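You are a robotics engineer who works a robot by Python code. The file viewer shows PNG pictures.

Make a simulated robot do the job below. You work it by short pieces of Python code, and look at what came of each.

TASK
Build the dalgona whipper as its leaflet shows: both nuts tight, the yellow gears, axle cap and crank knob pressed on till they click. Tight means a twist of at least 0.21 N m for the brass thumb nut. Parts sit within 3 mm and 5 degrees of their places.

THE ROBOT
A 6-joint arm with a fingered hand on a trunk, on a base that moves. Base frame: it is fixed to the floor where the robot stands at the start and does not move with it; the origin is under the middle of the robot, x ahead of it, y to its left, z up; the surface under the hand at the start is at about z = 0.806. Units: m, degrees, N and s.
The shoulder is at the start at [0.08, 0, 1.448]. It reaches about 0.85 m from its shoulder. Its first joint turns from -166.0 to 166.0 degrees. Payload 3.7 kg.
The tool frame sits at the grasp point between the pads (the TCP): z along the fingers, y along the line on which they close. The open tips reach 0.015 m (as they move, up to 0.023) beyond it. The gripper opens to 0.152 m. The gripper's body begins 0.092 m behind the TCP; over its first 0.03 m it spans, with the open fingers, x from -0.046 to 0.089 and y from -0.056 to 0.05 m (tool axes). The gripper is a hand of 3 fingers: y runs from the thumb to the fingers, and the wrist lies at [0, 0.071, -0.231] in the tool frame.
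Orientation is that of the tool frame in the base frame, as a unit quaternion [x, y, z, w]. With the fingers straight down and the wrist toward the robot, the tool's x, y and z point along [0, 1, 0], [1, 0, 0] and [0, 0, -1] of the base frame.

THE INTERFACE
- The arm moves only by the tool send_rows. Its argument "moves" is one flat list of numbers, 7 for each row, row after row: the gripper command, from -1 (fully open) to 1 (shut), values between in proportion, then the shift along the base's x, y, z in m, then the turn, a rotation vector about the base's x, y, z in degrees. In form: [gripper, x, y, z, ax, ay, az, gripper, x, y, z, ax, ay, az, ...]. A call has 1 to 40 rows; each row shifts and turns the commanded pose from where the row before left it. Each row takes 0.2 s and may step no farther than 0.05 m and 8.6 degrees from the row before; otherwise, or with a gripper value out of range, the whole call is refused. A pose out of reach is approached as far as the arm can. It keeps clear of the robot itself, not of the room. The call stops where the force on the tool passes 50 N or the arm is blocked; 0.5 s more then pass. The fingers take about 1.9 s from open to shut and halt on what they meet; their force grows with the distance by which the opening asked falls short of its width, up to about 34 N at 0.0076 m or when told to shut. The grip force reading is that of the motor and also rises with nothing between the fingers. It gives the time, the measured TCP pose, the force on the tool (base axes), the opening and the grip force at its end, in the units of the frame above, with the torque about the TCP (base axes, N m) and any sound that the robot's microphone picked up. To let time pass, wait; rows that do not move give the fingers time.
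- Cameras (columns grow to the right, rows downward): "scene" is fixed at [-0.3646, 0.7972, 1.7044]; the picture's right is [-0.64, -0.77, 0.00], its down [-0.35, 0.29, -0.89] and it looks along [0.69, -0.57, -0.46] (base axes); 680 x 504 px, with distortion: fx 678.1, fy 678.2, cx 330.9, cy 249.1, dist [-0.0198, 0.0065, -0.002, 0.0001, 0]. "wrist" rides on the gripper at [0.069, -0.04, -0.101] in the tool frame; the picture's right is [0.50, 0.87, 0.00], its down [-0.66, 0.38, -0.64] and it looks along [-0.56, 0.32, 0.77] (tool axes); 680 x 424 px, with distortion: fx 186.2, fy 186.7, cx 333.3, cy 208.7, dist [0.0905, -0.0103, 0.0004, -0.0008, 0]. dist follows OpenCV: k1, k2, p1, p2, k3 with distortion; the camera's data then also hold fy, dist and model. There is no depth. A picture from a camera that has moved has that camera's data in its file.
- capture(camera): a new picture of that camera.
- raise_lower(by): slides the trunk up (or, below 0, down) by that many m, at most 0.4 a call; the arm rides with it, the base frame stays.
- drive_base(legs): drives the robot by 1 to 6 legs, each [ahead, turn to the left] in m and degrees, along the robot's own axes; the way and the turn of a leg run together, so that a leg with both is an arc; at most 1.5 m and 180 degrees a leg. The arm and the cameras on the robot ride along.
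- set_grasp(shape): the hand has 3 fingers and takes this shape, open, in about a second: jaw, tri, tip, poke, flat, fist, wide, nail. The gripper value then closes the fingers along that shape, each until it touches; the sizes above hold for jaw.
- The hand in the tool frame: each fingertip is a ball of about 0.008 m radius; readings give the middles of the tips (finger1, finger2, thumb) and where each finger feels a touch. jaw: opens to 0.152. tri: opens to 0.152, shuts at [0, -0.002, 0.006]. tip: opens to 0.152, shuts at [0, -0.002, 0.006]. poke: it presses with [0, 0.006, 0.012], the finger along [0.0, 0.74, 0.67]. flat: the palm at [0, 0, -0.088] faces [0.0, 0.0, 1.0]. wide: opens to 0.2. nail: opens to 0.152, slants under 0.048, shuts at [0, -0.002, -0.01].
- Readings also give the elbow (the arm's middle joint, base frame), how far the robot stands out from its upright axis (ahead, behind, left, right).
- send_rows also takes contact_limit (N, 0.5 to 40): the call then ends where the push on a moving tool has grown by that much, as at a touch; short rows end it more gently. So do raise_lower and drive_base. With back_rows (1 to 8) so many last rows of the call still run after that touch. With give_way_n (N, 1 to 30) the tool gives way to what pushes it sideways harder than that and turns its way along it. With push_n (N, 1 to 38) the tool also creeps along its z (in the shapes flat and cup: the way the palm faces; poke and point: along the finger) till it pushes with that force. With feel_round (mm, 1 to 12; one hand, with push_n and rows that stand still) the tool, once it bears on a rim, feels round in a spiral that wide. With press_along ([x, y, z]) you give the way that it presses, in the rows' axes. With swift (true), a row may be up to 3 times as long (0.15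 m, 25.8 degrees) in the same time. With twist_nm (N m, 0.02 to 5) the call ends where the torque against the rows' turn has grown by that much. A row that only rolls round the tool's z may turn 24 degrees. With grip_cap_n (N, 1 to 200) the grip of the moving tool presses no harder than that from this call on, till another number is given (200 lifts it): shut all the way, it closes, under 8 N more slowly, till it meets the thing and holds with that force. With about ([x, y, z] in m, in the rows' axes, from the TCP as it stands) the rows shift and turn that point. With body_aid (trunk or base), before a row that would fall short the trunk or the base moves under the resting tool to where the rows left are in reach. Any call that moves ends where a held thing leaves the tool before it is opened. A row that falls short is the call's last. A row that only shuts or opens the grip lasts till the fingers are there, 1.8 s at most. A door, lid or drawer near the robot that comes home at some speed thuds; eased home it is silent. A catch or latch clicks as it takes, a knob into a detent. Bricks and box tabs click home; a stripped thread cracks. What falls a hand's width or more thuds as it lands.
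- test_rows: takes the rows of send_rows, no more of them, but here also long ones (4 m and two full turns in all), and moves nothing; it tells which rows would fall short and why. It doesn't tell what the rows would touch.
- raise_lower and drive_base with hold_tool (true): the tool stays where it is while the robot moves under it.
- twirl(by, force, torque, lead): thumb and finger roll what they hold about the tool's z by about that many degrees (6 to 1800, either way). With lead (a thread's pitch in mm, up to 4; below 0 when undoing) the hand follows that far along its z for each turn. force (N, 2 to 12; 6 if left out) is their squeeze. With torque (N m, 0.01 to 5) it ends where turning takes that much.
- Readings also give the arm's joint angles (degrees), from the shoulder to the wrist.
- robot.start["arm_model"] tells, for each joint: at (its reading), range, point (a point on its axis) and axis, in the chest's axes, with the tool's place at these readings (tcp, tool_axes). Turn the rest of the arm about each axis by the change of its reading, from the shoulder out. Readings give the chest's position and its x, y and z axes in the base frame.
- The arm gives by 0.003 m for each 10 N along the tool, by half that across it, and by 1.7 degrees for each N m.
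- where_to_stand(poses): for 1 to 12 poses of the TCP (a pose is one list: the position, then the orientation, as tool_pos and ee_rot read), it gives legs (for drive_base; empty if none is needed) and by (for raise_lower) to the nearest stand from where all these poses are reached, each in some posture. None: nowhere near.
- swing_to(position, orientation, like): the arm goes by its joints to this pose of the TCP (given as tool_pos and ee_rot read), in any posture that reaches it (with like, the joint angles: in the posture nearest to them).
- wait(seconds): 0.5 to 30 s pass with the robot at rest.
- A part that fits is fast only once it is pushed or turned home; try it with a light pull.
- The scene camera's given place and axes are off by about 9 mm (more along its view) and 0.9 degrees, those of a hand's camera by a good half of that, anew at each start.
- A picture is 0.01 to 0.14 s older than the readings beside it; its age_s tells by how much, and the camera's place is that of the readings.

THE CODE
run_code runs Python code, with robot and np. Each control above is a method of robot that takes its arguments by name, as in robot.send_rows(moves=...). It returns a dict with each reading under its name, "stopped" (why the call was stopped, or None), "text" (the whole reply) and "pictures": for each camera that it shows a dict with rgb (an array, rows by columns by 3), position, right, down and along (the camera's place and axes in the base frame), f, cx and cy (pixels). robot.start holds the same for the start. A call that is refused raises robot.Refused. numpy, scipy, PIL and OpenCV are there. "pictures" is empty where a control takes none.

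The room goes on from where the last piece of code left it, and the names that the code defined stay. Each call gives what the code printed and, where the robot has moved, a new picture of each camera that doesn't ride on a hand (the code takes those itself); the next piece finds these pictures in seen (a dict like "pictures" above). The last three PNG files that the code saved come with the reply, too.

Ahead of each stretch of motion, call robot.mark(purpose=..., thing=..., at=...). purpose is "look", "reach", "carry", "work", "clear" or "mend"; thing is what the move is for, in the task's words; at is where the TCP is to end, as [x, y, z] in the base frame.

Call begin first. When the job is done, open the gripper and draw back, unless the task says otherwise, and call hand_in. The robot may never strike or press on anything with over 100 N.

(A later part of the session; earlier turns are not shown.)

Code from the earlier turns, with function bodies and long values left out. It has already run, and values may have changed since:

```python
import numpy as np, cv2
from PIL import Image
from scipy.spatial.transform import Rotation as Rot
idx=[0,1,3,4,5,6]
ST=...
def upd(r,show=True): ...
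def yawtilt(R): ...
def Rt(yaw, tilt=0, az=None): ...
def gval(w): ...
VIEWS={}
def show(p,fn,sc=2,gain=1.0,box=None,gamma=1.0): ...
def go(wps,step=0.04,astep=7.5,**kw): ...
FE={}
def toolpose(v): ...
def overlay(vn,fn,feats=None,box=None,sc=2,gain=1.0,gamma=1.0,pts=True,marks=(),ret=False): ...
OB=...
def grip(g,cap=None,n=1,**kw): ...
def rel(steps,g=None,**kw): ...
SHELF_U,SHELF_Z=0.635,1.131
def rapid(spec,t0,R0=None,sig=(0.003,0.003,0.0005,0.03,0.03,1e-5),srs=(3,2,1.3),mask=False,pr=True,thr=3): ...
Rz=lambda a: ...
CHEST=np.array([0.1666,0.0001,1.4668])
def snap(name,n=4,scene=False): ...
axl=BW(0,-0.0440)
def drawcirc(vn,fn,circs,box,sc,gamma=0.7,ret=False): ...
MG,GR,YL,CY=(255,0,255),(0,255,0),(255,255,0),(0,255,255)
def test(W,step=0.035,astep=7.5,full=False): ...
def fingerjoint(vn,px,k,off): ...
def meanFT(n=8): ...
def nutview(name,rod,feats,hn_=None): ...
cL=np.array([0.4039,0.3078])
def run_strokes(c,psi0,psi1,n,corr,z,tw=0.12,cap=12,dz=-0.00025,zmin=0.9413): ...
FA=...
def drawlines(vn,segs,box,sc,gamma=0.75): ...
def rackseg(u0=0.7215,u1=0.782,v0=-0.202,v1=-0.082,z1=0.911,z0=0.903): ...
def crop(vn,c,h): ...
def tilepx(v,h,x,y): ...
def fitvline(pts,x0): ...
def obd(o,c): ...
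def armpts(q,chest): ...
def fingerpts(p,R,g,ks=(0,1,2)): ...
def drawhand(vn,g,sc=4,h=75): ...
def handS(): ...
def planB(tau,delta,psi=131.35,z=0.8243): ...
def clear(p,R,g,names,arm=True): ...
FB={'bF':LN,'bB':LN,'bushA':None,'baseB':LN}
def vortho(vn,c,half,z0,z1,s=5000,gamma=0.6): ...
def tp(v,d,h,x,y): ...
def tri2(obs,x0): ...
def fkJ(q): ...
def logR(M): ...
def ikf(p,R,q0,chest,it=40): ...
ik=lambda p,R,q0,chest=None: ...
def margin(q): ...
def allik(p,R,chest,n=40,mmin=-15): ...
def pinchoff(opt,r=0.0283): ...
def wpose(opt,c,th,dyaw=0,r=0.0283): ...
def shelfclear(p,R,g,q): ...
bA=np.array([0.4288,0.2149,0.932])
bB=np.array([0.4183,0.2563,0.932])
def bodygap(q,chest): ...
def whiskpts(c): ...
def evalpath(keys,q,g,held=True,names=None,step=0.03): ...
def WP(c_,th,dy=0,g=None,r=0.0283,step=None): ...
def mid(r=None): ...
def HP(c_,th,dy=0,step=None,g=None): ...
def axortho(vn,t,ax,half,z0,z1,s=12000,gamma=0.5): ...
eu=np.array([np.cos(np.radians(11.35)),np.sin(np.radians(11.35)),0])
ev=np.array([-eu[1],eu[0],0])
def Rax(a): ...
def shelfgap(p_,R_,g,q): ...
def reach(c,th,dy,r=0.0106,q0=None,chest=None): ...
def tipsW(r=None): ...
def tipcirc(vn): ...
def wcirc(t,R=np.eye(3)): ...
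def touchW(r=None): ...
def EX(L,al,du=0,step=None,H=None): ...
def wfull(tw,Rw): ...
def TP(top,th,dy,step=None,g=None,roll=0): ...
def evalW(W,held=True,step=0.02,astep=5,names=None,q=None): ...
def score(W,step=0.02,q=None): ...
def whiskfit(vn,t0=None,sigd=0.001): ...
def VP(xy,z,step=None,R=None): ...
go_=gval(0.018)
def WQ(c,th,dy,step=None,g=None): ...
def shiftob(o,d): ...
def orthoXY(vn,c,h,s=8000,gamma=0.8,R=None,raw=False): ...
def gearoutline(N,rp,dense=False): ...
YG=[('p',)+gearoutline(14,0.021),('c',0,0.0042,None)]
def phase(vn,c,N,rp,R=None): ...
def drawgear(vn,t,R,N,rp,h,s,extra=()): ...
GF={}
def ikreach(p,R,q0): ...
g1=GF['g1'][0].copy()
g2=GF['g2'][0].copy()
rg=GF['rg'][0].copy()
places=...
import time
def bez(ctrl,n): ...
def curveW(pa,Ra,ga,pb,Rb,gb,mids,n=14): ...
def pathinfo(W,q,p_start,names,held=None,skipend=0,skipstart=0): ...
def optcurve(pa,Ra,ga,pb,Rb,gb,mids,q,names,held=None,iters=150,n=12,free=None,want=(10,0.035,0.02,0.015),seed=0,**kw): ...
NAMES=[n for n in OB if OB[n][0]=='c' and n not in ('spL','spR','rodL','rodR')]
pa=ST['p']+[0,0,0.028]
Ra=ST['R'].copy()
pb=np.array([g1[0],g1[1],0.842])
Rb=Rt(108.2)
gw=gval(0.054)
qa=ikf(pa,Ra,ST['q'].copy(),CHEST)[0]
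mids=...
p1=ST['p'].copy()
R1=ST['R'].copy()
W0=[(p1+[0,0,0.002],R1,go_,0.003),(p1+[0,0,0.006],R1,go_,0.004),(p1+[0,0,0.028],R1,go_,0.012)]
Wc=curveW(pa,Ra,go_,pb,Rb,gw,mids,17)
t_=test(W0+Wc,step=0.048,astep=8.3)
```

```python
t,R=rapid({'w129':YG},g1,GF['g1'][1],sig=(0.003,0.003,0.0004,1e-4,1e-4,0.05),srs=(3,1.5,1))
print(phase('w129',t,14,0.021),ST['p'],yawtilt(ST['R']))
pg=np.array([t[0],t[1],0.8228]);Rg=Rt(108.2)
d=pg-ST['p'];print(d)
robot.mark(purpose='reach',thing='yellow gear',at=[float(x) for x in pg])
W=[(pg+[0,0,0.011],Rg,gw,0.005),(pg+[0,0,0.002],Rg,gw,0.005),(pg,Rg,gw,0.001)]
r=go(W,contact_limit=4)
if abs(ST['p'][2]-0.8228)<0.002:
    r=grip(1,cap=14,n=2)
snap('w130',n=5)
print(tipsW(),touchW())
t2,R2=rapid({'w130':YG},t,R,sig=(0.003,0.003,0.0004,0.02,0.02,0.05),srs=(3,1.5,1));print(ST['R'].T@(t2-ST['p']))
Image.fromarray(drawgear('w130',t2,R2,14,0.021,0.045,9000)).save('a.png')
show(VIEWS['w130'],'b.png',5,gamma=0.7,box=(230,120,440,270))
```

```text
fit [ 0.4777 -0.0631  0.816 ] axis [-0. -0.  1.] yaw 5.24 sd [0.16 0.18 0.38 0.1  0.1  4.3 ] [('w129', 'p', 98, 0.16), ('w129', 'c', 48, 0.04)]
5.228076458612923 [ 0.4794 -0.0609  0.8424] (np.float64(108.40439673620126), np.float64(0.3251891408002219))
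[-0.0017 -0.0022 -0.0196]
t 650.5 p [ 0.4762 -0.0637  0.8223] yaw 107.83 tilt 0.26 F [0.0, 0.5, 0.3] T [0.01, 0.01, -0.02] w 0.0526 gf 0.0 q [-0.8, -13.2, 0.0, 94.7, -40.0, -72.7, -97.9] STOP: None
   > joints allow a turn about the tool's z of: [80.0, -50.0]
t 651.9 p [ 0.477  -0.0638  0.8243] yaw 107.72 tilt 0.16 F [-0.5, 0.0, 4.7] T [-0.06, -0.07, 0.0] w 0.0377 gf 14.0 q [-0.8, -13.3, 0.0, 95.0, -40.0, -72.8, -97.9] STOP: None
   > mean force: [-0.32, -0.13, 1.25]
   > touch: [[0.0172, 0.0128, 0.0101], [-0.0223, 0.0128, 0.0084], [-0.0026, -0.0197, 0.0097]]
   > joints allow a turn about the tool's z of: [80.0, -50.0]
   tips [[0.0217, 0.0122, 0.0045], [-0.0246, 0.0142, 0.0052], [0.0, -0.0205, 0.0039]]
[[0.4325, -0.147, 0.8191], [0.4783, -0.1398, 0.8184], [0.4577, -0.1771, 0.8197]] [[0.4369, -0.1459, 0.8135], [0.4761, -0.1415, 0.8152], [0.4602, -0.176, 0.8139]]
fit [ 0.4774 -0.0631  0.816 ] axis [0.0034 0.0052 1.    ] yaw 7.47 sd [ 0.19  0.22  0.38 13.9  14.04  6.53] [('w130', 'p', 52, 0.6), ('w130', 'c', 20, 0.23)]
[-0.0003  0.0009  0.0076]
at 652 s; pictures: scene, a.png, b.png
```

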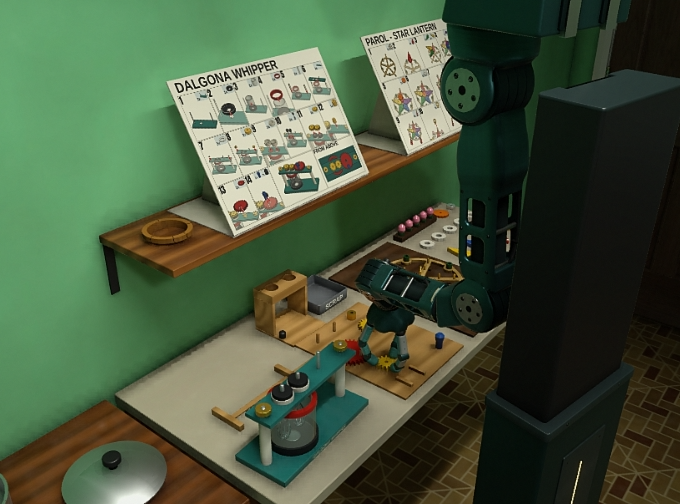

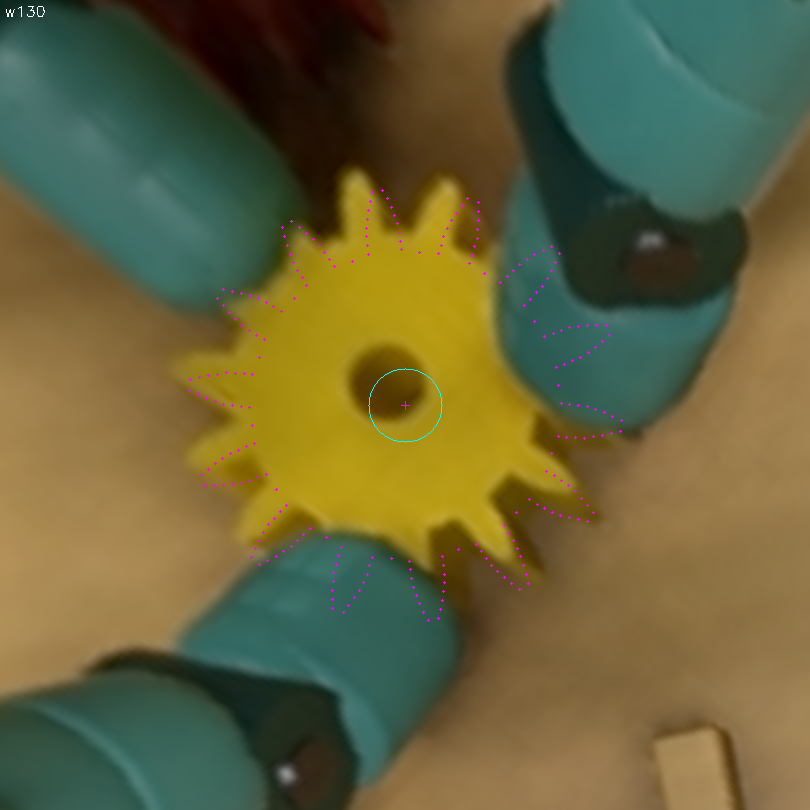

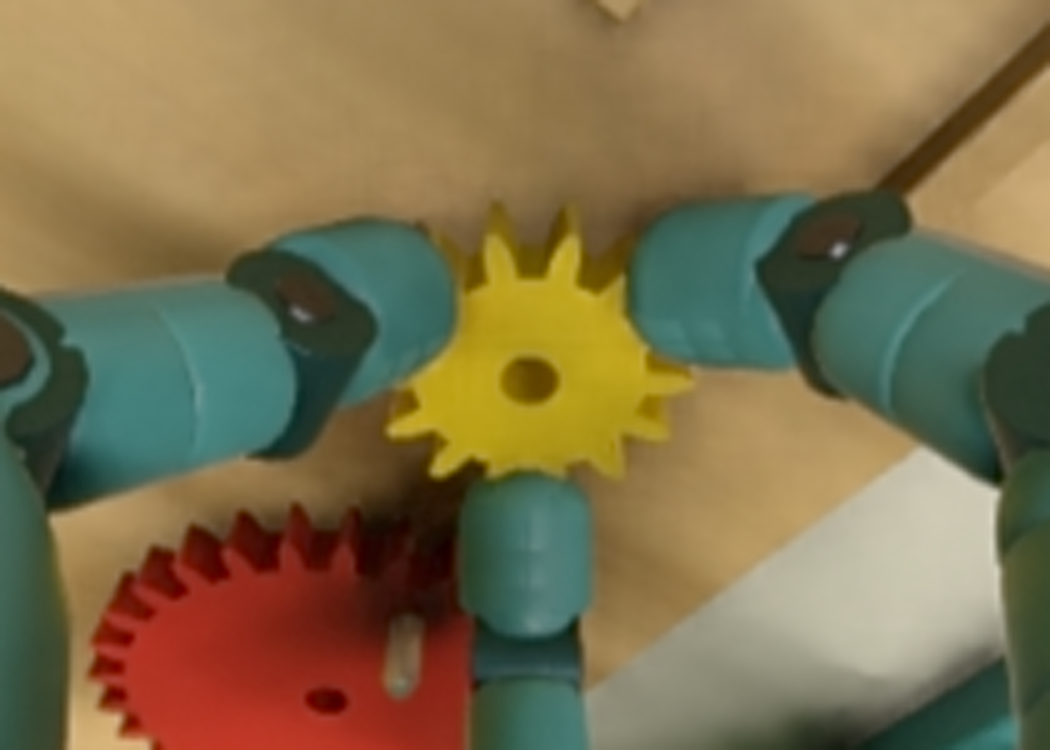

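```python
robot.mark(purpose='carry',thing='yellow gear',at=[float(x) for x in ST['p']+[0,0,0.012]])
r=rel([[0,0,0.003],[0,0,0.004],[0,0,0.006]],g=1)
snap('w131',n=6)
print(r['fingertips']);print(tipsW(),touchW())
def gearfit(vn,t0,R0,M=None,N=14,rp=0.021,sig=(0.003,0.003,0.002,0.08,0.08,0.08),mask=True,srs=(3,2,1.3,1)):
    t,R=rapid({vn:M or YG},t0,R0,sig=sig,srs=srs,mask=mask)
    p_,R_=toolpose(vn);print('   in tool',R_.T@(t-p_),R_.T@R[:,2]);return t,R
t0=ST['p']+np.array([0.4799-0.4772,-0.0611+0.0641,-0.009])
ph=phase('w131',t0,14,0.021);print(ph)
t2,R2=gearfit('w131',t0,Rz(ph))
Image.fromarray(drawgear('w131',t2,R2,14,0.021,0.04,9000)).save('a.png')
show(VIEWS['w131'],'b.png',5,gamma=0.7,box=(230,120,440,270))
```

```text
t 652.9 p [ 0.4763 -0.0636  0.8367] yaw 107.83 tilt 0.11 F [0.5, -0.2, 0.4] T [0.01, 0.0, 0.0] w 0.0359 gf 14.2 q [-0.8, -13.9, 0.0, 98.4, -39.5, -74.9, -99.8] STOP: None
   > touch: [[0.0175, 0.0141, 0.0109], [-0.0225, 0.0131, 0.0101], [-0.0022, -0.0193, 0.0118]]
   > joints allow a turn about the tool's z of: [70.0, -50.0]
[[0.0217, 0.0122, 0.0045], [-0.0246, 0.0142, 0.0052], [-0.0003, -0.0194, 0.0038]]
[[0.432, -0.147, 0.8321], [0.4778, -0.1397, 0.8313], [0.4574, -0.1759, 0.8327]] [[0.4359, -0.1446, 0.8257], [0.4758, -0.141, 0.8264], [0.4593, -0.1755, 0.8247]]
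8.440785717198704
fit [ 0.4792 -0.0613  0.8283] axis [ 0.0278 -0.0369  0.9989] yaw 8.89 sd [ 0.47  0.56  1.02 16.25 15.56  5.99] [('w131', 'p', 42, 0.16), ('w131', 'c', 48, 0.05)]
   in tool [-0.0031  0.0018  0.0082] [-0.0132 -0.0431 -0.999 ]
at 653 s; pictures: scene, a.png, b.png
```

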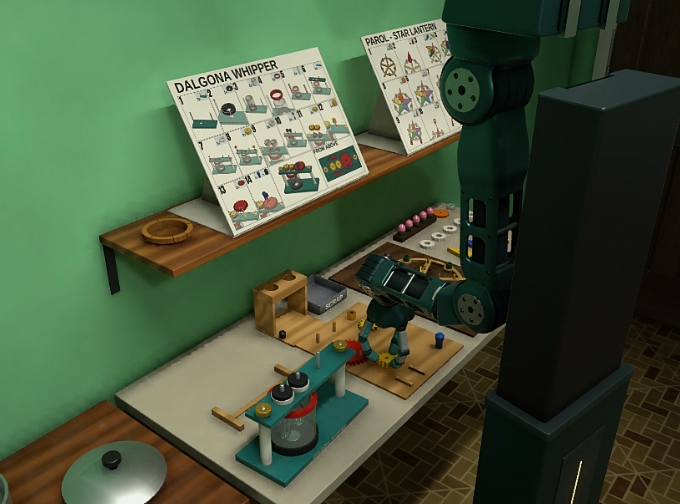

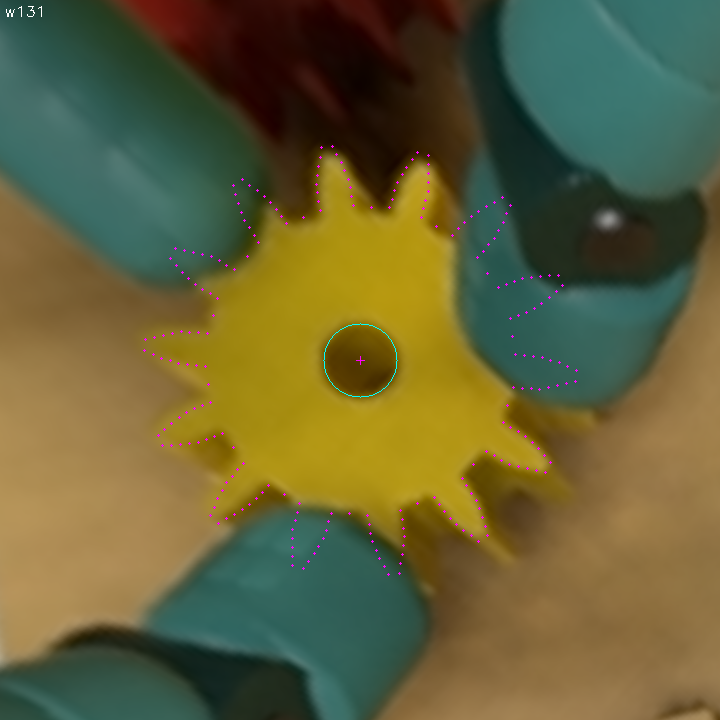

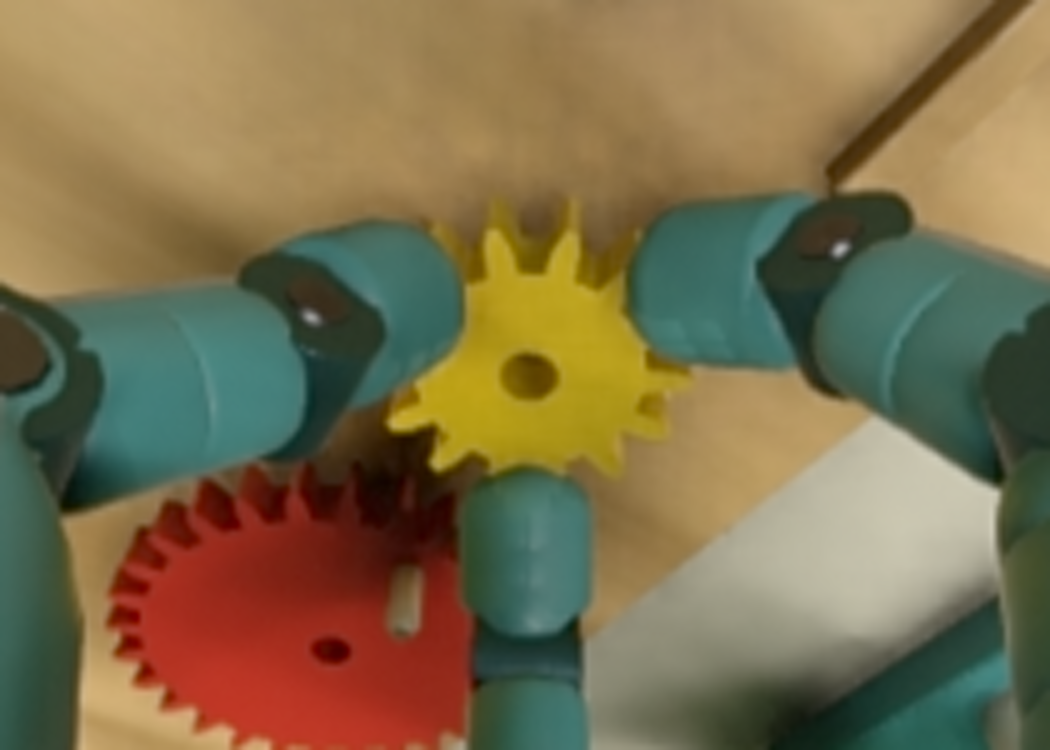

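```python
r=upd(robot.wait(seconds=1.5))
snap('w132',n=6)
print(r['fingertips']);print(tipsW(),touchW())
t3,R3=gearfit('w132',t2,R2)
ims=[overlay(v,None,[],(290,145,380,225),8,gamma=0.7,ret=True,pts=False) for v in ('w131','w132')]
Image.fromarray(np.hstack(ims)).save('a.png')
```

```text
t 654.4 p [ 0.4765 -0.0637  0.8364] yaw 107.83 tilt 0.11 F [-0.4, 0.4, -0.7] T [0.03, -0.01, 0.0] w 0.0356 gf 14.0 q [-0.8, -13.9, 0.0, 98.3, -39.4, -74.9, -99.8] STOP: None
   > mean force: [0.01, -0.06, -0.43]
   > touch: [[0.0155, 0.0142, 0.011], [-0.0231, 0.0131, 0.0112], [0.0002, -0.0191, 0.0121]]
[[0.0217, 0.0122, 0.0045], [-0.0246, 0.0142, 0.0052], [-0.0003, -0.0194, 0.0038]]
[[0.4317, -0.1467, 0.8316], [0.4775, -0.1394, 0.8308], [0.4572, -0.1756, 0.8322]] [[0.4377, -0.144, 0.8251], [0.4761, -0.1407, 0.8248], [0.4566, -0.1753, 0.8239]]
fit [ 0.4789 -0.0613  0.8278] axis [ 0.0305 -0.0489  0.9983] yaw 8.95 sd [ 0.46  0.56  1.01 16.35 15.41  5.94] [('w132', 'p', 42, 0.14), ('w132', 'c', 48, 0.06)]
   in tool [-0.003   0.0016  0.0082] [-0.0114 -0.0541 -0.9985]
at 654 s; pictures: scene, a.png
```

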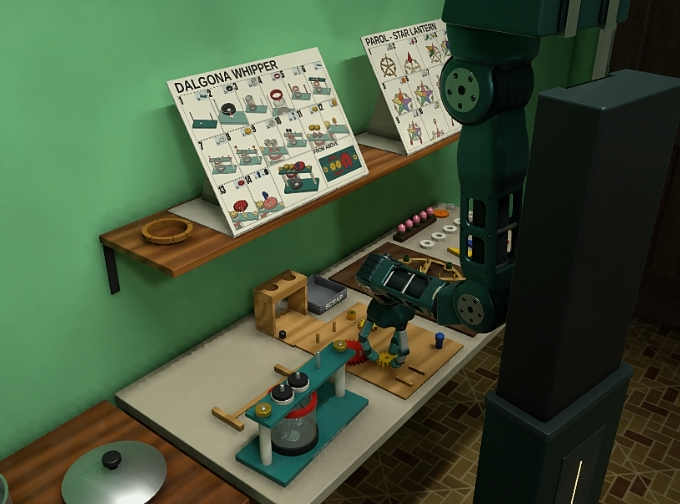

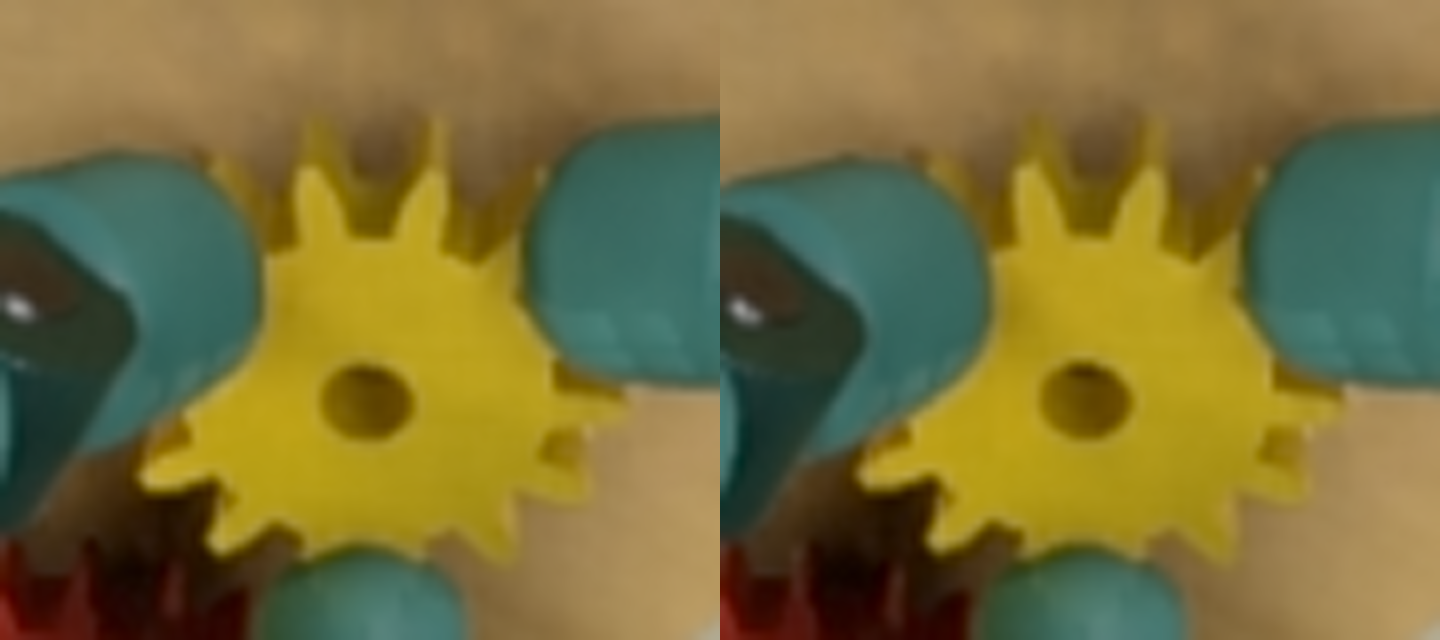

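```python
t0_=time.time();time.sleep(2.0)
snap('w133',n=6);print(robot.capture(camera='wrist')['text'][:300])
t4,R4=gearfit('w133',t3,R3)
for a,b in (('w131','w132'),('w132','w133')):
    A=VIEWS[a]['rgb'][165:205,318:356,1].astype(np.float32);B=VIEWS[b]['rgb'][165:205,318:356,1].astype(np.float32)
    M=np.eye(2,3,dtype=np.float32);cc,M=cv2.findTransformECC(A,B,M,cv2.MOTION_TRANSLATION,(3,100,1e-6),None,1);print(a,b,M[:,2])
```

```text
taken
fit [ 0.4789 -0.0613  0.8277] axis [ 0.0307 -0.0501  0.9983] yaw 8.98 sd [ 0.46  0.56  1.01 16.37 15.35  5.99] [('w133', 'p', 42, 0.14), ('w133', 'c', 48, 0.06)]
   in tool [-0.003   0.0017  0.0083] [-0.0111 -0.055  -0.9984]
w131 w132 [-0.1055 -0.1786]
w132 w133 [-0.005  -0.0043]
at 654 s; pictures: none, as the robot has not moved
```

```python
p_,R_=toolpose('w133');ST['p'],ST['R']=p_.copy(),R_.copy()
Gt=R_.T@(t4-p_);GR_=R_.T@R4      # gear in the tool frame
def GP(xy,ztop,ph,step=None,g=1):
    """tool pose that puts the held gear level at xy with its top at ztop and its yaw at ph"""
    R=Rz(ph)@GR_.T;w=(np.array([xy[0],xy[1],ztop])-R@Gt,R,g);return w if step is None else w+(step,)
PIT=360/14
phA=14.88+3*PIT
wh=GP(bA,0.969,phA);print(wh[0],yawtilt(wh[1]))
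heldG=[(Gt+np.array([0.017*np.cos(a),0.017*np.sin(a),0.005]),0.008) for a in np.radians(np.arange(0,360,45))]
NM=[n for n in NAMES if n not in ('yg1',)]
pa=ST['p'].copy()+[0,0,0.004];Ra=ST['R'].copy()
mids=optcurve(pa,Ra,1,wh[0]+[0,0,0.004],wh[1],1,[[0.50,-0.06,0.92,0.0,0,0,0],[0.58,0.08,1.02,0.45,0,0,0],[0.45,0.22,1.01,1,0,0,0]],ST['q'].copy(),NM,held=heldG,free=[1,1,1,1,0.3,0.3,0],iters=200,skipend=1,skipstart=1,want=(10,0.035,0.02,0.018))
print(mids.round(3))
Wc=curveW(pa,Ra,1,wh[0]+[0,0,0.004],wh[1],1,mids,20)+[wh]
print({k:v for k,v in pathinfo(Wc,ST['q'].copy(),pa,NM,heldG,skipend=3,skipstart=1).items() if k!='q'})
for w in Wc: print(w[0].round(3),'%.0f %.0f'%yawtilt(w[1]),end=' | ')
t_=test(Wc,step=0.048,astep=8.3)
```

```text
[0.4306 0.2121 0.9774] (np.float64(190.94973259468574), np.float64(3.2141186138034468))
cost 0.406 {'m': 13.6, 'body': 0.038, 'shelf': 0.099, 'ob': (0.018, 'whAs', 10), 'L': 0.366, 'dq': 7.6, 'J': 69} [ -62.  -11.  127.  -32.  -86. -135.] iters 200
[[ 0.472 -0.053  0.849 -0.102  1.007 -0.244  0.   ]
 [ 0.578  0.047  1.07   0.493 -1.364  0.966  0.   ]
 [ 0.409  0.21   1.008  0.947  3.809 -1.184  0.   ]]
{'m': 13.4, 'body': 0.038, 'shelf': 0.099, 'ob': (0.0159, 'nutR', 8), 'L': 0.371, 'dq': 4.6, 'J': 70}
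[ 0.477 -0.06   0.845] 107 0 | [ 0.48  -0.054  0.854] 108 0 | [ 0.484 -0.046  0.868] 110 0 | [ 0.488 -0.035  0.884] 113 0 | [ 0.493 -0.022  0.901] 117 0 | [ 0.496 -0.007  0.918] 122 0 | [0.498 0.01  0.936] 127 1 | [0.498 0.028 0.952] 133 1 | [0.497 0.047 0.967] 140 1 | [0.494 0.066 0.979] 146 2 | [0.488 0.087 0.989] 152 2 | [0.481 0.107 0.997] 159 2 | [0.473 0.127 1.002] 165 3 | [0.464 0.146 1.004] 170 3 | [0.455 0.163 1.004] 176 4 | [0.445 0.179 1.002] 180 4 | [0.437 0.192 0.998] 184 4 | [0.432 0.203 0.993] 187 4 | [0.429 0.209 0.987] 190 4 | [0.431 0.212 0.981] 191 3 | [0.431 0.212 0.977] 191 3 | 21 rows: every row is in reach
fingertips at the last pose, as now bent (base frame): [[0.424, 0.189, 0.971], [0.413, 0.234, 0.972], [0.45, 0.215, 0.974]]
at 654 s; pictures: scene
```

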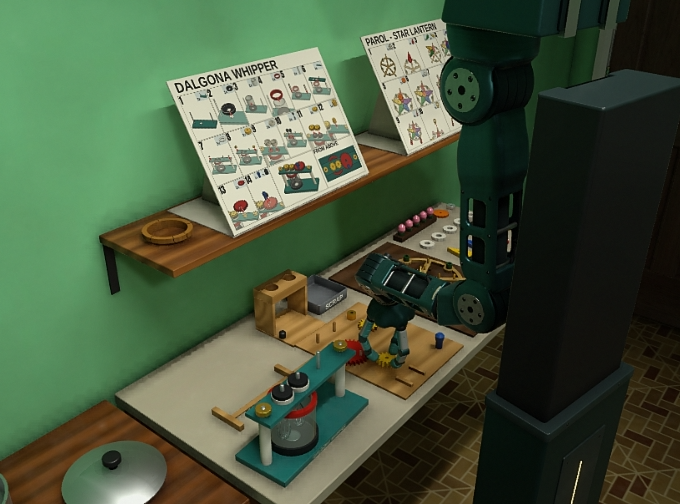

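```python
robot.mark(purpose='carry',thing='yellow gear',at=[float(x) for x in wh[0]])
r=go(Wc,step=0.048,astep=8.3)
snap('w134',n=6,scene=True)
print(r['fingertips']);print(tipsW(),touchW())
show(VIEWS['w134'],'a.png',2,gamma=0.7)
show(VIEWS['Sw134'],'b.png',8,gamma=0.8,box=(245,315,355,430))
```

```text
t 658.8 p [0.4307 0.2128 0.9759] yaw 190.87 tilt 3.34 F [0.4, -0.2, 0.0] T [0.0, 0.04, -0.03] w 0.0356 gf 14.0 q [-61.4, -11.4, 0.0, 126.1, -31.5, -84.4, -134.6] STOP: None
   > touch: [[0.0152, 0.0136, 0.0114], [-0.0241, 0.0128, 0.0113], [0.0004, -0.0188, 0.0135]]
   > joints allow a turn about the tool's z of: [50.0, -30.0]
[[0.0196, 0.0121, 0.0044], [-0.0246, 0.0142, 0.0052], [-0.0003, -0.0194, 0.0038]]
[[0.4534, 0.1037, 0.9709], [0.4517, 0.148, 0.9708], [0.4849, 0.1233, 0.9736]] [[0.4523, 0.1083, 0.9639], [0.4534, 0.1476, 0.9648], [0.4849, 0.1228, 0.9639]]
at 659 s; pictures: scene, a.png, b.png
```

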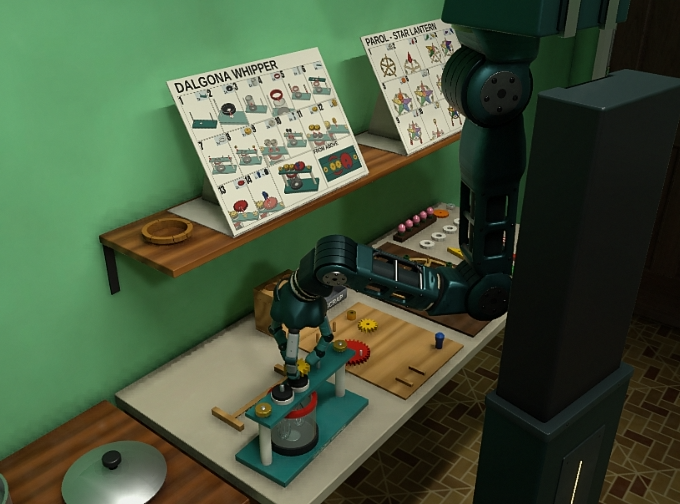

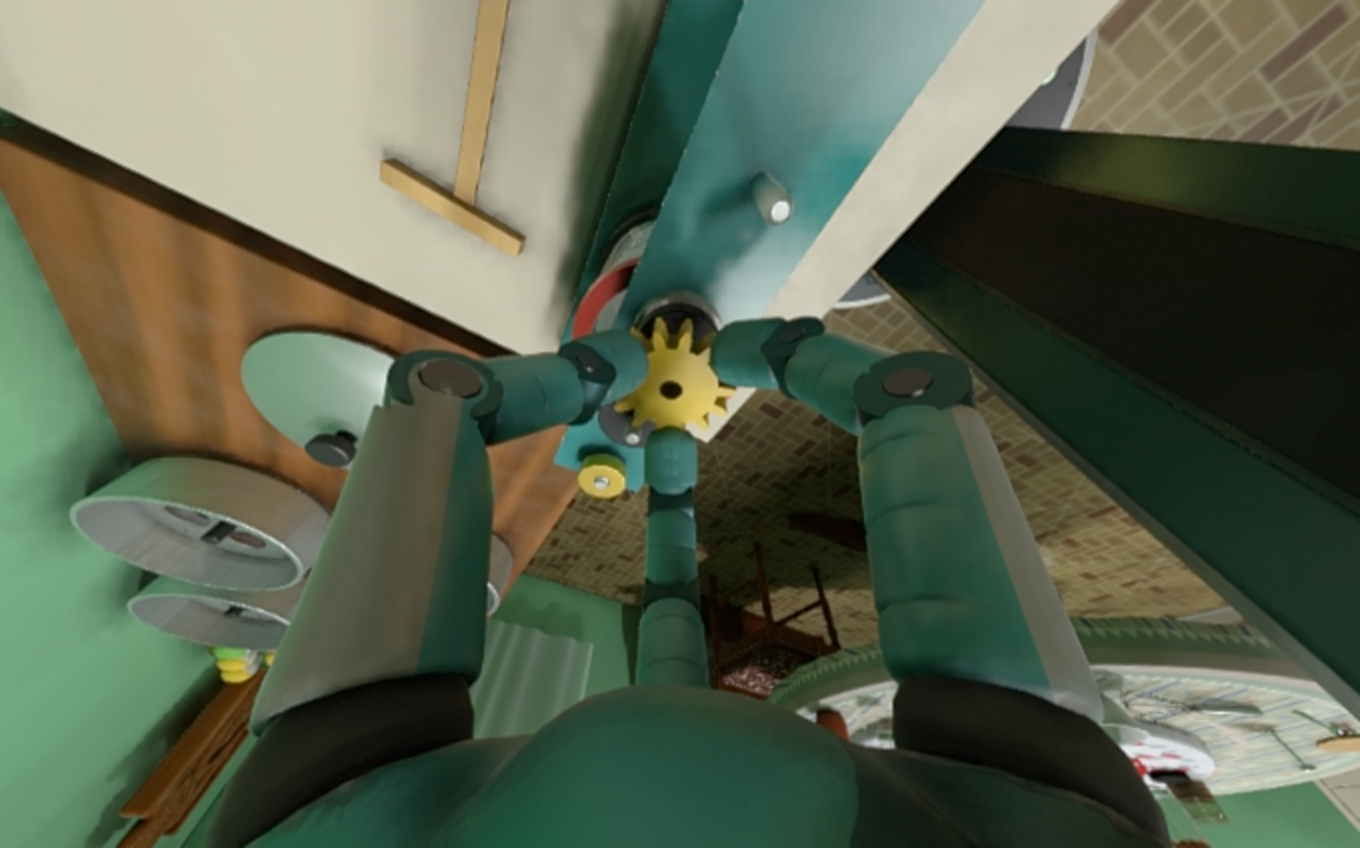

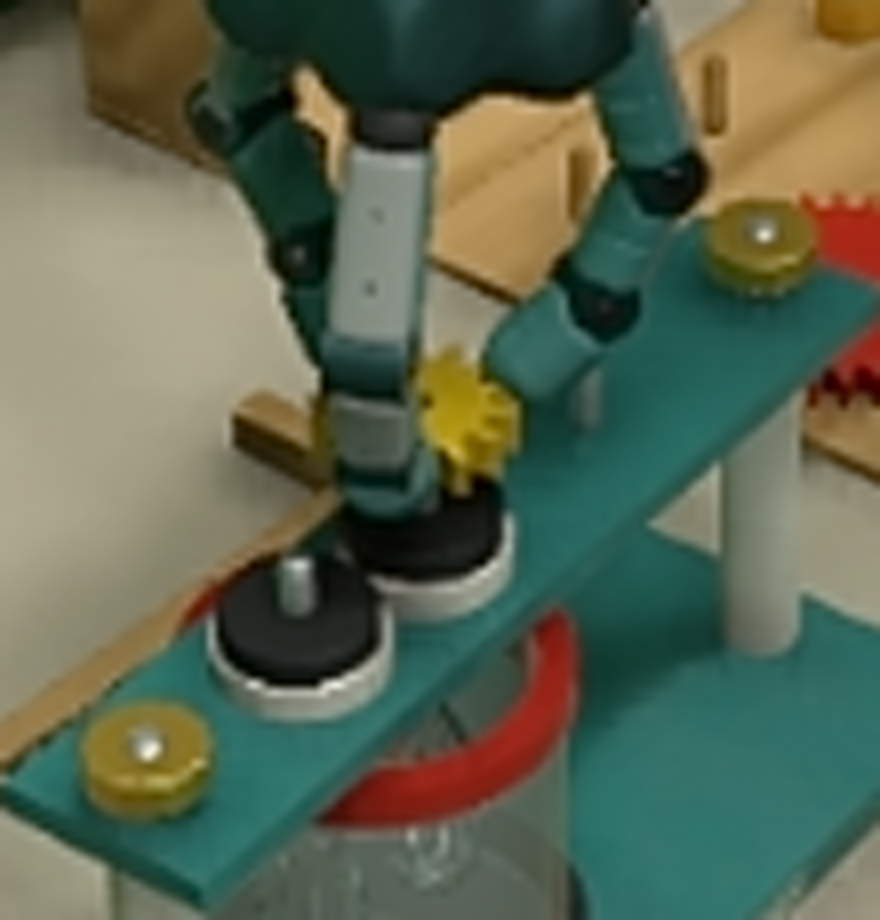

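```python
print(FA,FB); print([k for k in FE if k[0] in 'bahn'])
p_,R_=toolpose('w134')
t5,R5=gearfit('w134',p_+R_@Gt,R_@GR_)
print('gear axis',R5[:,2],'phase',np.degrees(np.arctan2(R5[1,0],R5[0,0]))%PIT)
cs=[(np.array([bA[0],bA[1],z]),r_,c_) for z,r_,c_ in ((0.940,0.018,MG),(0.932,0.018,MG),(0.932,0.0205,CY),(0.924,0.0205,CY))]+[(np.array([bB[0],bB[1],0.953]),0.003,GR),(np.array([bB[0],bB[1],0.940]),0.018,GR),(np.array([axl[0],axl[1],0.962]),0.003,GR),(np.array([axl[0],axl[1],0.924]),0.004,GR),(np.array([cL[0],cL[1],0.939]),0.0137,GR)]
drawcirc('w134','a.png',cs,(270,70,420,260),6,gamma=0.6)
Image.fromarray(drawgear('w134',t5,R5,14,0.021,0.04,9000)).save('b.png')
```

```text
{'bF': [(-0.9, 0.9)], 'bB': [(-0.9, 0.9)], 'bR': [(-0.9, 0.9)], 'hB': None, 'baseB': [(-0.9, 0.9)], 'baseR': [(-0.9, 0.9)]} {'bF': [(-0.9, 0.9)], 'bB': [(-0.9, 0.9)], 'bushA': None, 'baseB': [(-0.9, 0.9)]}
['boss', 'brA', 'brB', 'brL', 'brR', 'baseF', 'breF', 'baseB', 'breB', 'baseL', 'breL', 'baseR', 'breR', 'nut2', 'bush2', 'bush2i', 'holdT', 'holdB', 'hh_0', 'hh_1', 'hA', 'hB', 'bF', 'bB', 'bL', 'bR', 'bushA']
fit [0.4301 0.2156 0.9674] axis [-0.0169 -0.0028  0.9999] yaw 91.75 sd [ 0.43  0.53  0.97 15.46 16.09  5.81] [('w134', 'p', 38, 0.14), ('w134', 'c', 48, 0.1)]
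   in tool [-0.0034  0.0018  0.0089] [-0.0176 -0.0376 -0.9991]
gear axis [-0.0169 -0.0028  0.9999] phase 14.60861924203649
at 659 s; pictures: a.png, b.png
```

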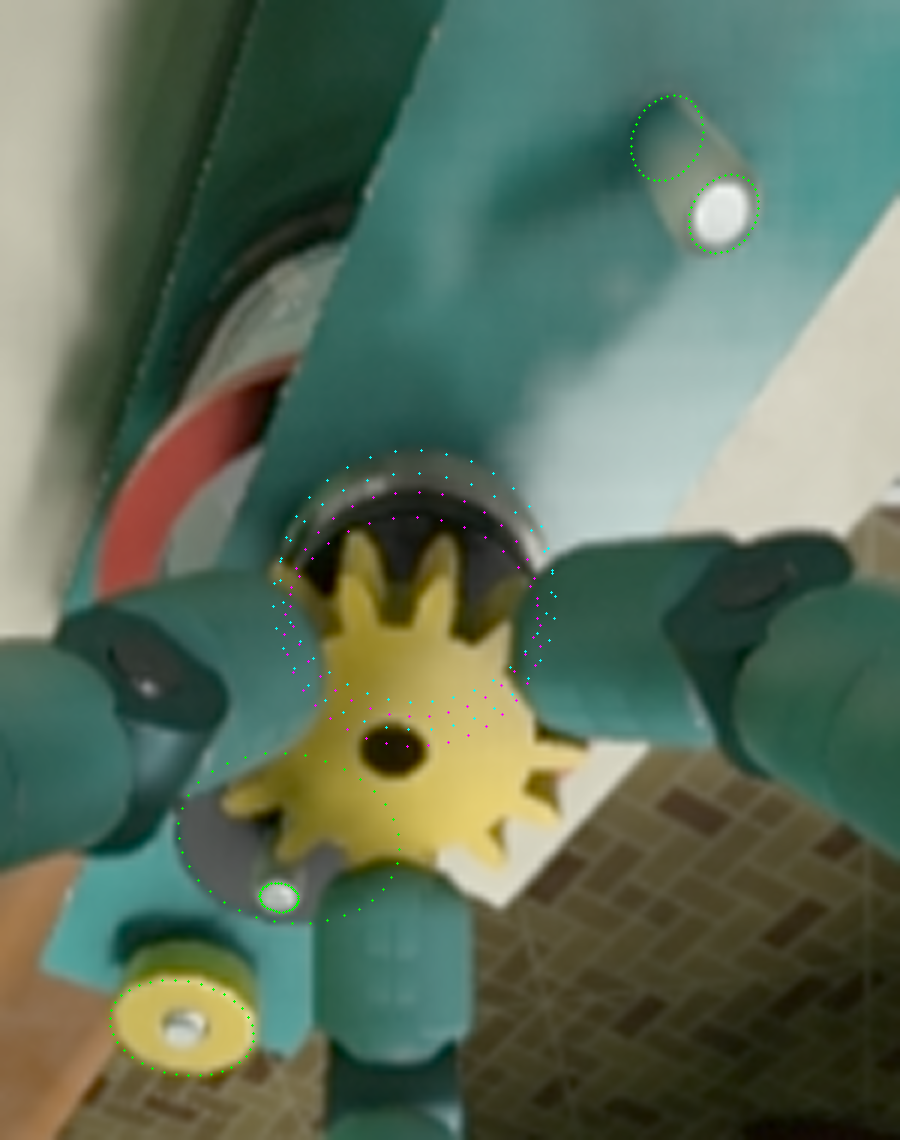

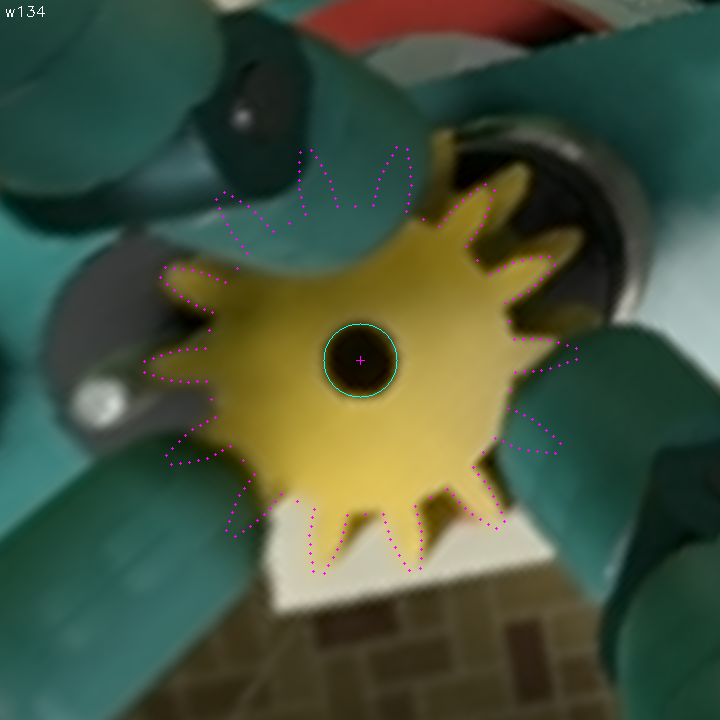

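```python
p_,R_=toolpose('w134');ST['p'],ST['R']=p_.copy(),R_.copy()
Gt=R_.T@(t5-p_);GR_=R_.T@R5
ph5=np.degrees(np.arctan2(R5[1,0],R5[0,0]))
# take out about two thirds of the measured tilt (its reading is noisy)
ax5=R5[:,2]*0.66+np.array([0,0,0.34]);Rl=Rax(ax5).T@R_
def GQ(xy,z,step): return (np.array([xy[0],xy[1],z])-Rl@Gt,Rl,1,step)
W=[GQ(bA,0.9655,0.002),GQ(bA,0.960,0.001),GQ(bA,0.950,0.0015)]
robot.mark(purpose='carry',thing='yellow gear',at=[float(x) for x in W[-1][0]])
r=go(W,contact_limit=3)
snap('w135',n=6,scene=True)
print(r['fingertips']);print(tipsW(),touchW())
p_,R_=toolpose('w135')
t6,R6=gearfit('w135',p_+R_@Gt,R_@GR_)
drawcirc('w135','a.png',cs,(270,70,420,260),6,gamma=0.6)
show(VIEWS['Sw135'],'b.png',10,gamma=0.8,box=(255,340,345,420))
```

```text
t 662.2 p [0.4305 0.2108 0.9594] yaw 190.96 tilt 2.72 F [0.1, -0.1, 1.3] T [-0.02, 0.0, 0.0] w 0.0356 gf 14.0 q [-61.3, -12.2, 0.0, 123.3, -31.1, -81.6, -132.8] STOP: None
   > touch: [[0.0158, 0.0138, 0.0107], [-0.024, 0.0119, 0.011], [-0.0002, -0.0195, 0.013]]
   > joints allow a turn about the tool's z of: [50.0, -30.0]
[[0.0196, 0.0121, 0.0044], [-0.0246, 0.0142, 0.0052], [-0.0003, -0.0194, 0.0038]]
[[0.4513, 0.1035, 0.9547], [0.4496, 0.1477, 0.9547], [0.4829, 0.1231, 0.9571]] [[0.4499, 0.1074, 0.9484], [0.4521, 0.1472, 0.949], [0.4834, 0.1232, 0.9479]]
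fit [0.4284 0.2144 0.952 ] axis [0.0063 0.0031 1.    ] yaw 91.99 sd [ 0.46  0.56  1.04 16.05 16.8   5.9 ] [('w135', 'p', 39, 0.13), ('w135', 'c', 48, 0.25)]
   in tool [-0.0028  0.0015  0.008 ] [-0.0216 -0.0499 -0.9985]
at 662 s; pictures: scene, a.png, b.png
```

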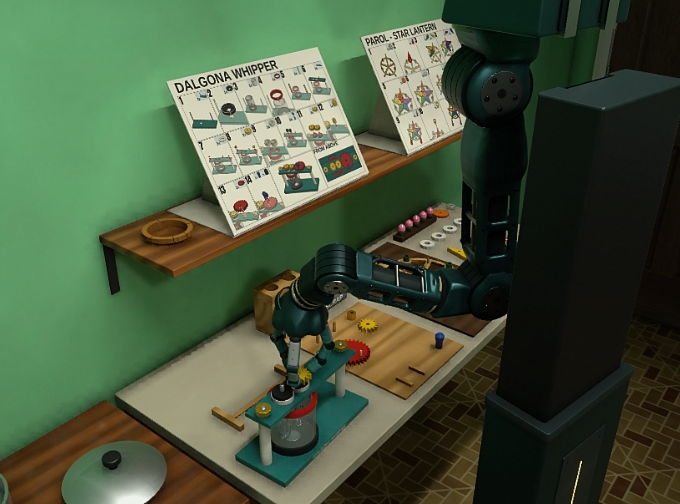

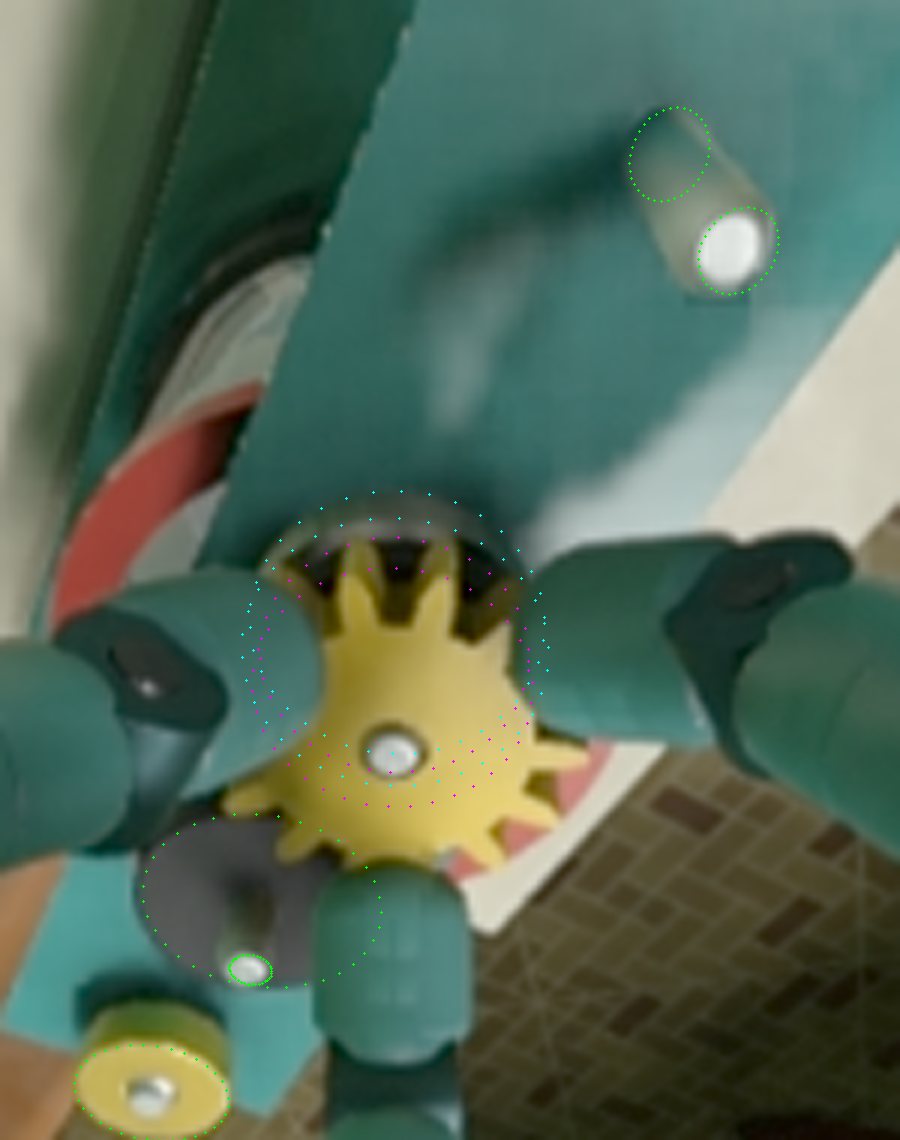

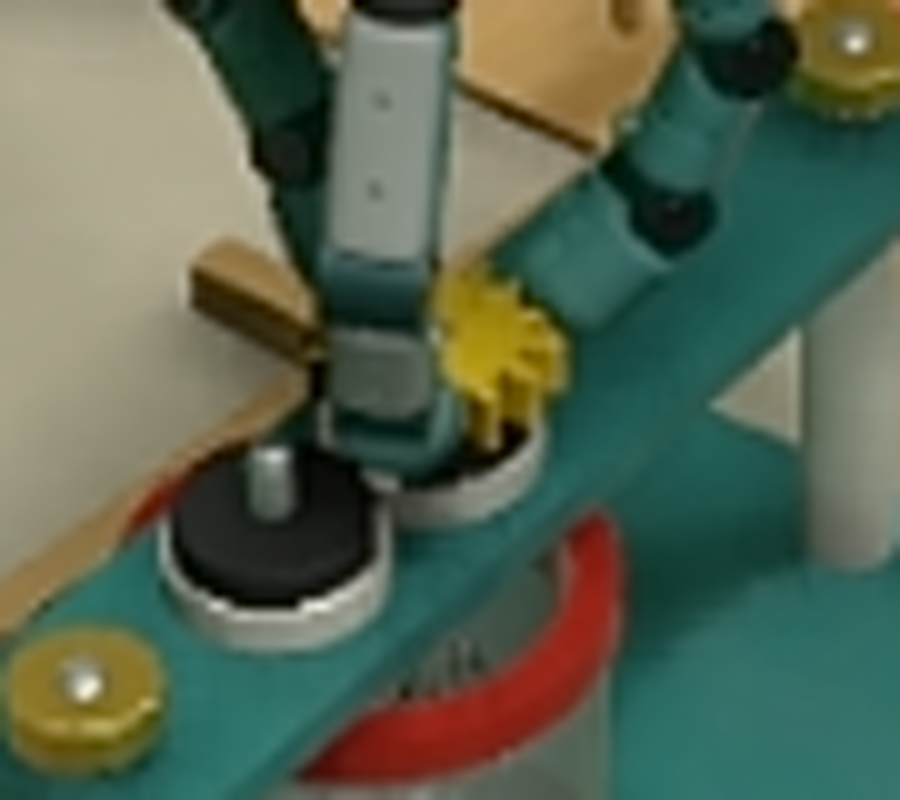

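```python
robot.mark(purpose='work',thing='yellow gear',at=[float(x) for x in ST['p']-[0,0,0.003]])
r=rel([[0,0,-0.0008]]*9,g=1,contact_limit=18)
print(r['text'])
snap('w136',n=6,scene=True)
print(tipsW(),touchW())
p_,R_=toolpose('w136')
t6,R6=gearfit('w136',p_+R_@Gt,R_@GR_)
ims=[overlay(v,None,[],(290,145,380,235),7,gamma=0.7,ret=True,pts=False) for v in ('w135','w136')]
Image.fromarray(np.hstack(ims)).save('a.png')
```

```text
t 664.2 p [0.4308 0.2117 0.959 ] yaw 190.96 tilt 3.15 F [-3.0, -0.5, 17.6] T [0.01, 0.07, 0.01] w 0.0361 gf 14.2 q [-61.0, -12.4, 0.0, 122.8, -31.0, -80.5, -132.6] STOP: None
   > touch: [[0.0159, 0.0137, 0.0114], [-0.0244, 0.0123, 0.0114], [0.0002, -0.0194, 0.0112]]
   > joints allow a turn about the tool's z of: [50.0, -30.0]
   > heard: snap
t: 664.2
tool_pos: [0.4308, 0.2117, 0.959]
ee_rot: [0.771, -0.636, 0.005, -0.027]
contact_force: [-3.0, -0.5, 17.6]
ft_torque: [0.01, 0.07, 0.01]
grip_width: 0.0361
grip_force: 14.2
shape: jaw
fingertips: [[0.0196, 0.0121, 0.0044], [-0.0246, 0.0142, 0.0052], [0.0004, -0.0189, 0.0028]]
touch: [[0.0159, 0.0137, 0.0114], [-0.0244, 0.0123, 0.0114], [0.0002, -0.0194, 0.0112]]
joint angles: [-61.0, -12.4, 0.0, 122.8, -31.0, -80.5, -132.6]
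elbow: [0.2292, -0.0359, 1.1256]
joints allow a turn about the tool's z of: [50.0, -30.0]
trunk travel left (down, up): [-0.827, 0.013]
robot x, y, heading: [0.1628, -0.0004, 0.1]
stands out: [0.334, 0.268, 0.304, 0.304]
chest position: [0.1638, -0.0012, 1.4673]
chest axes: [[1.0, 0.0, 0.0013], [0.0, 1.0, 0.0009], [-0.0013, -0.0009, 1.0]]
heard: snap
[[0.4523, 0.1038, 0.9525], [0.4505, 0.148, 0.9527], [0.4833, 0.1227, 0.956]] [[0.4511, 0.1077, 0.9455], [0.4527, 0.1479, 0.9466], [0.4842, 0.1231, 0.9477]]
fit [0.4293 0.2149 0.9503] axis [-0.0047 -0.0078  1.    ] yaw 91.89 sd [ 0.44  0.55  1.   15.83 16.23  5.87] [('w136', 'p', 37, 0.15), ('w136', 'c', 48, 0.19)]
   in tool [-0.0028  0.0015  0.0076] [-0.0182 -0.0416 -0.999 ]
at 664 s; pictures: scene, a.png
```

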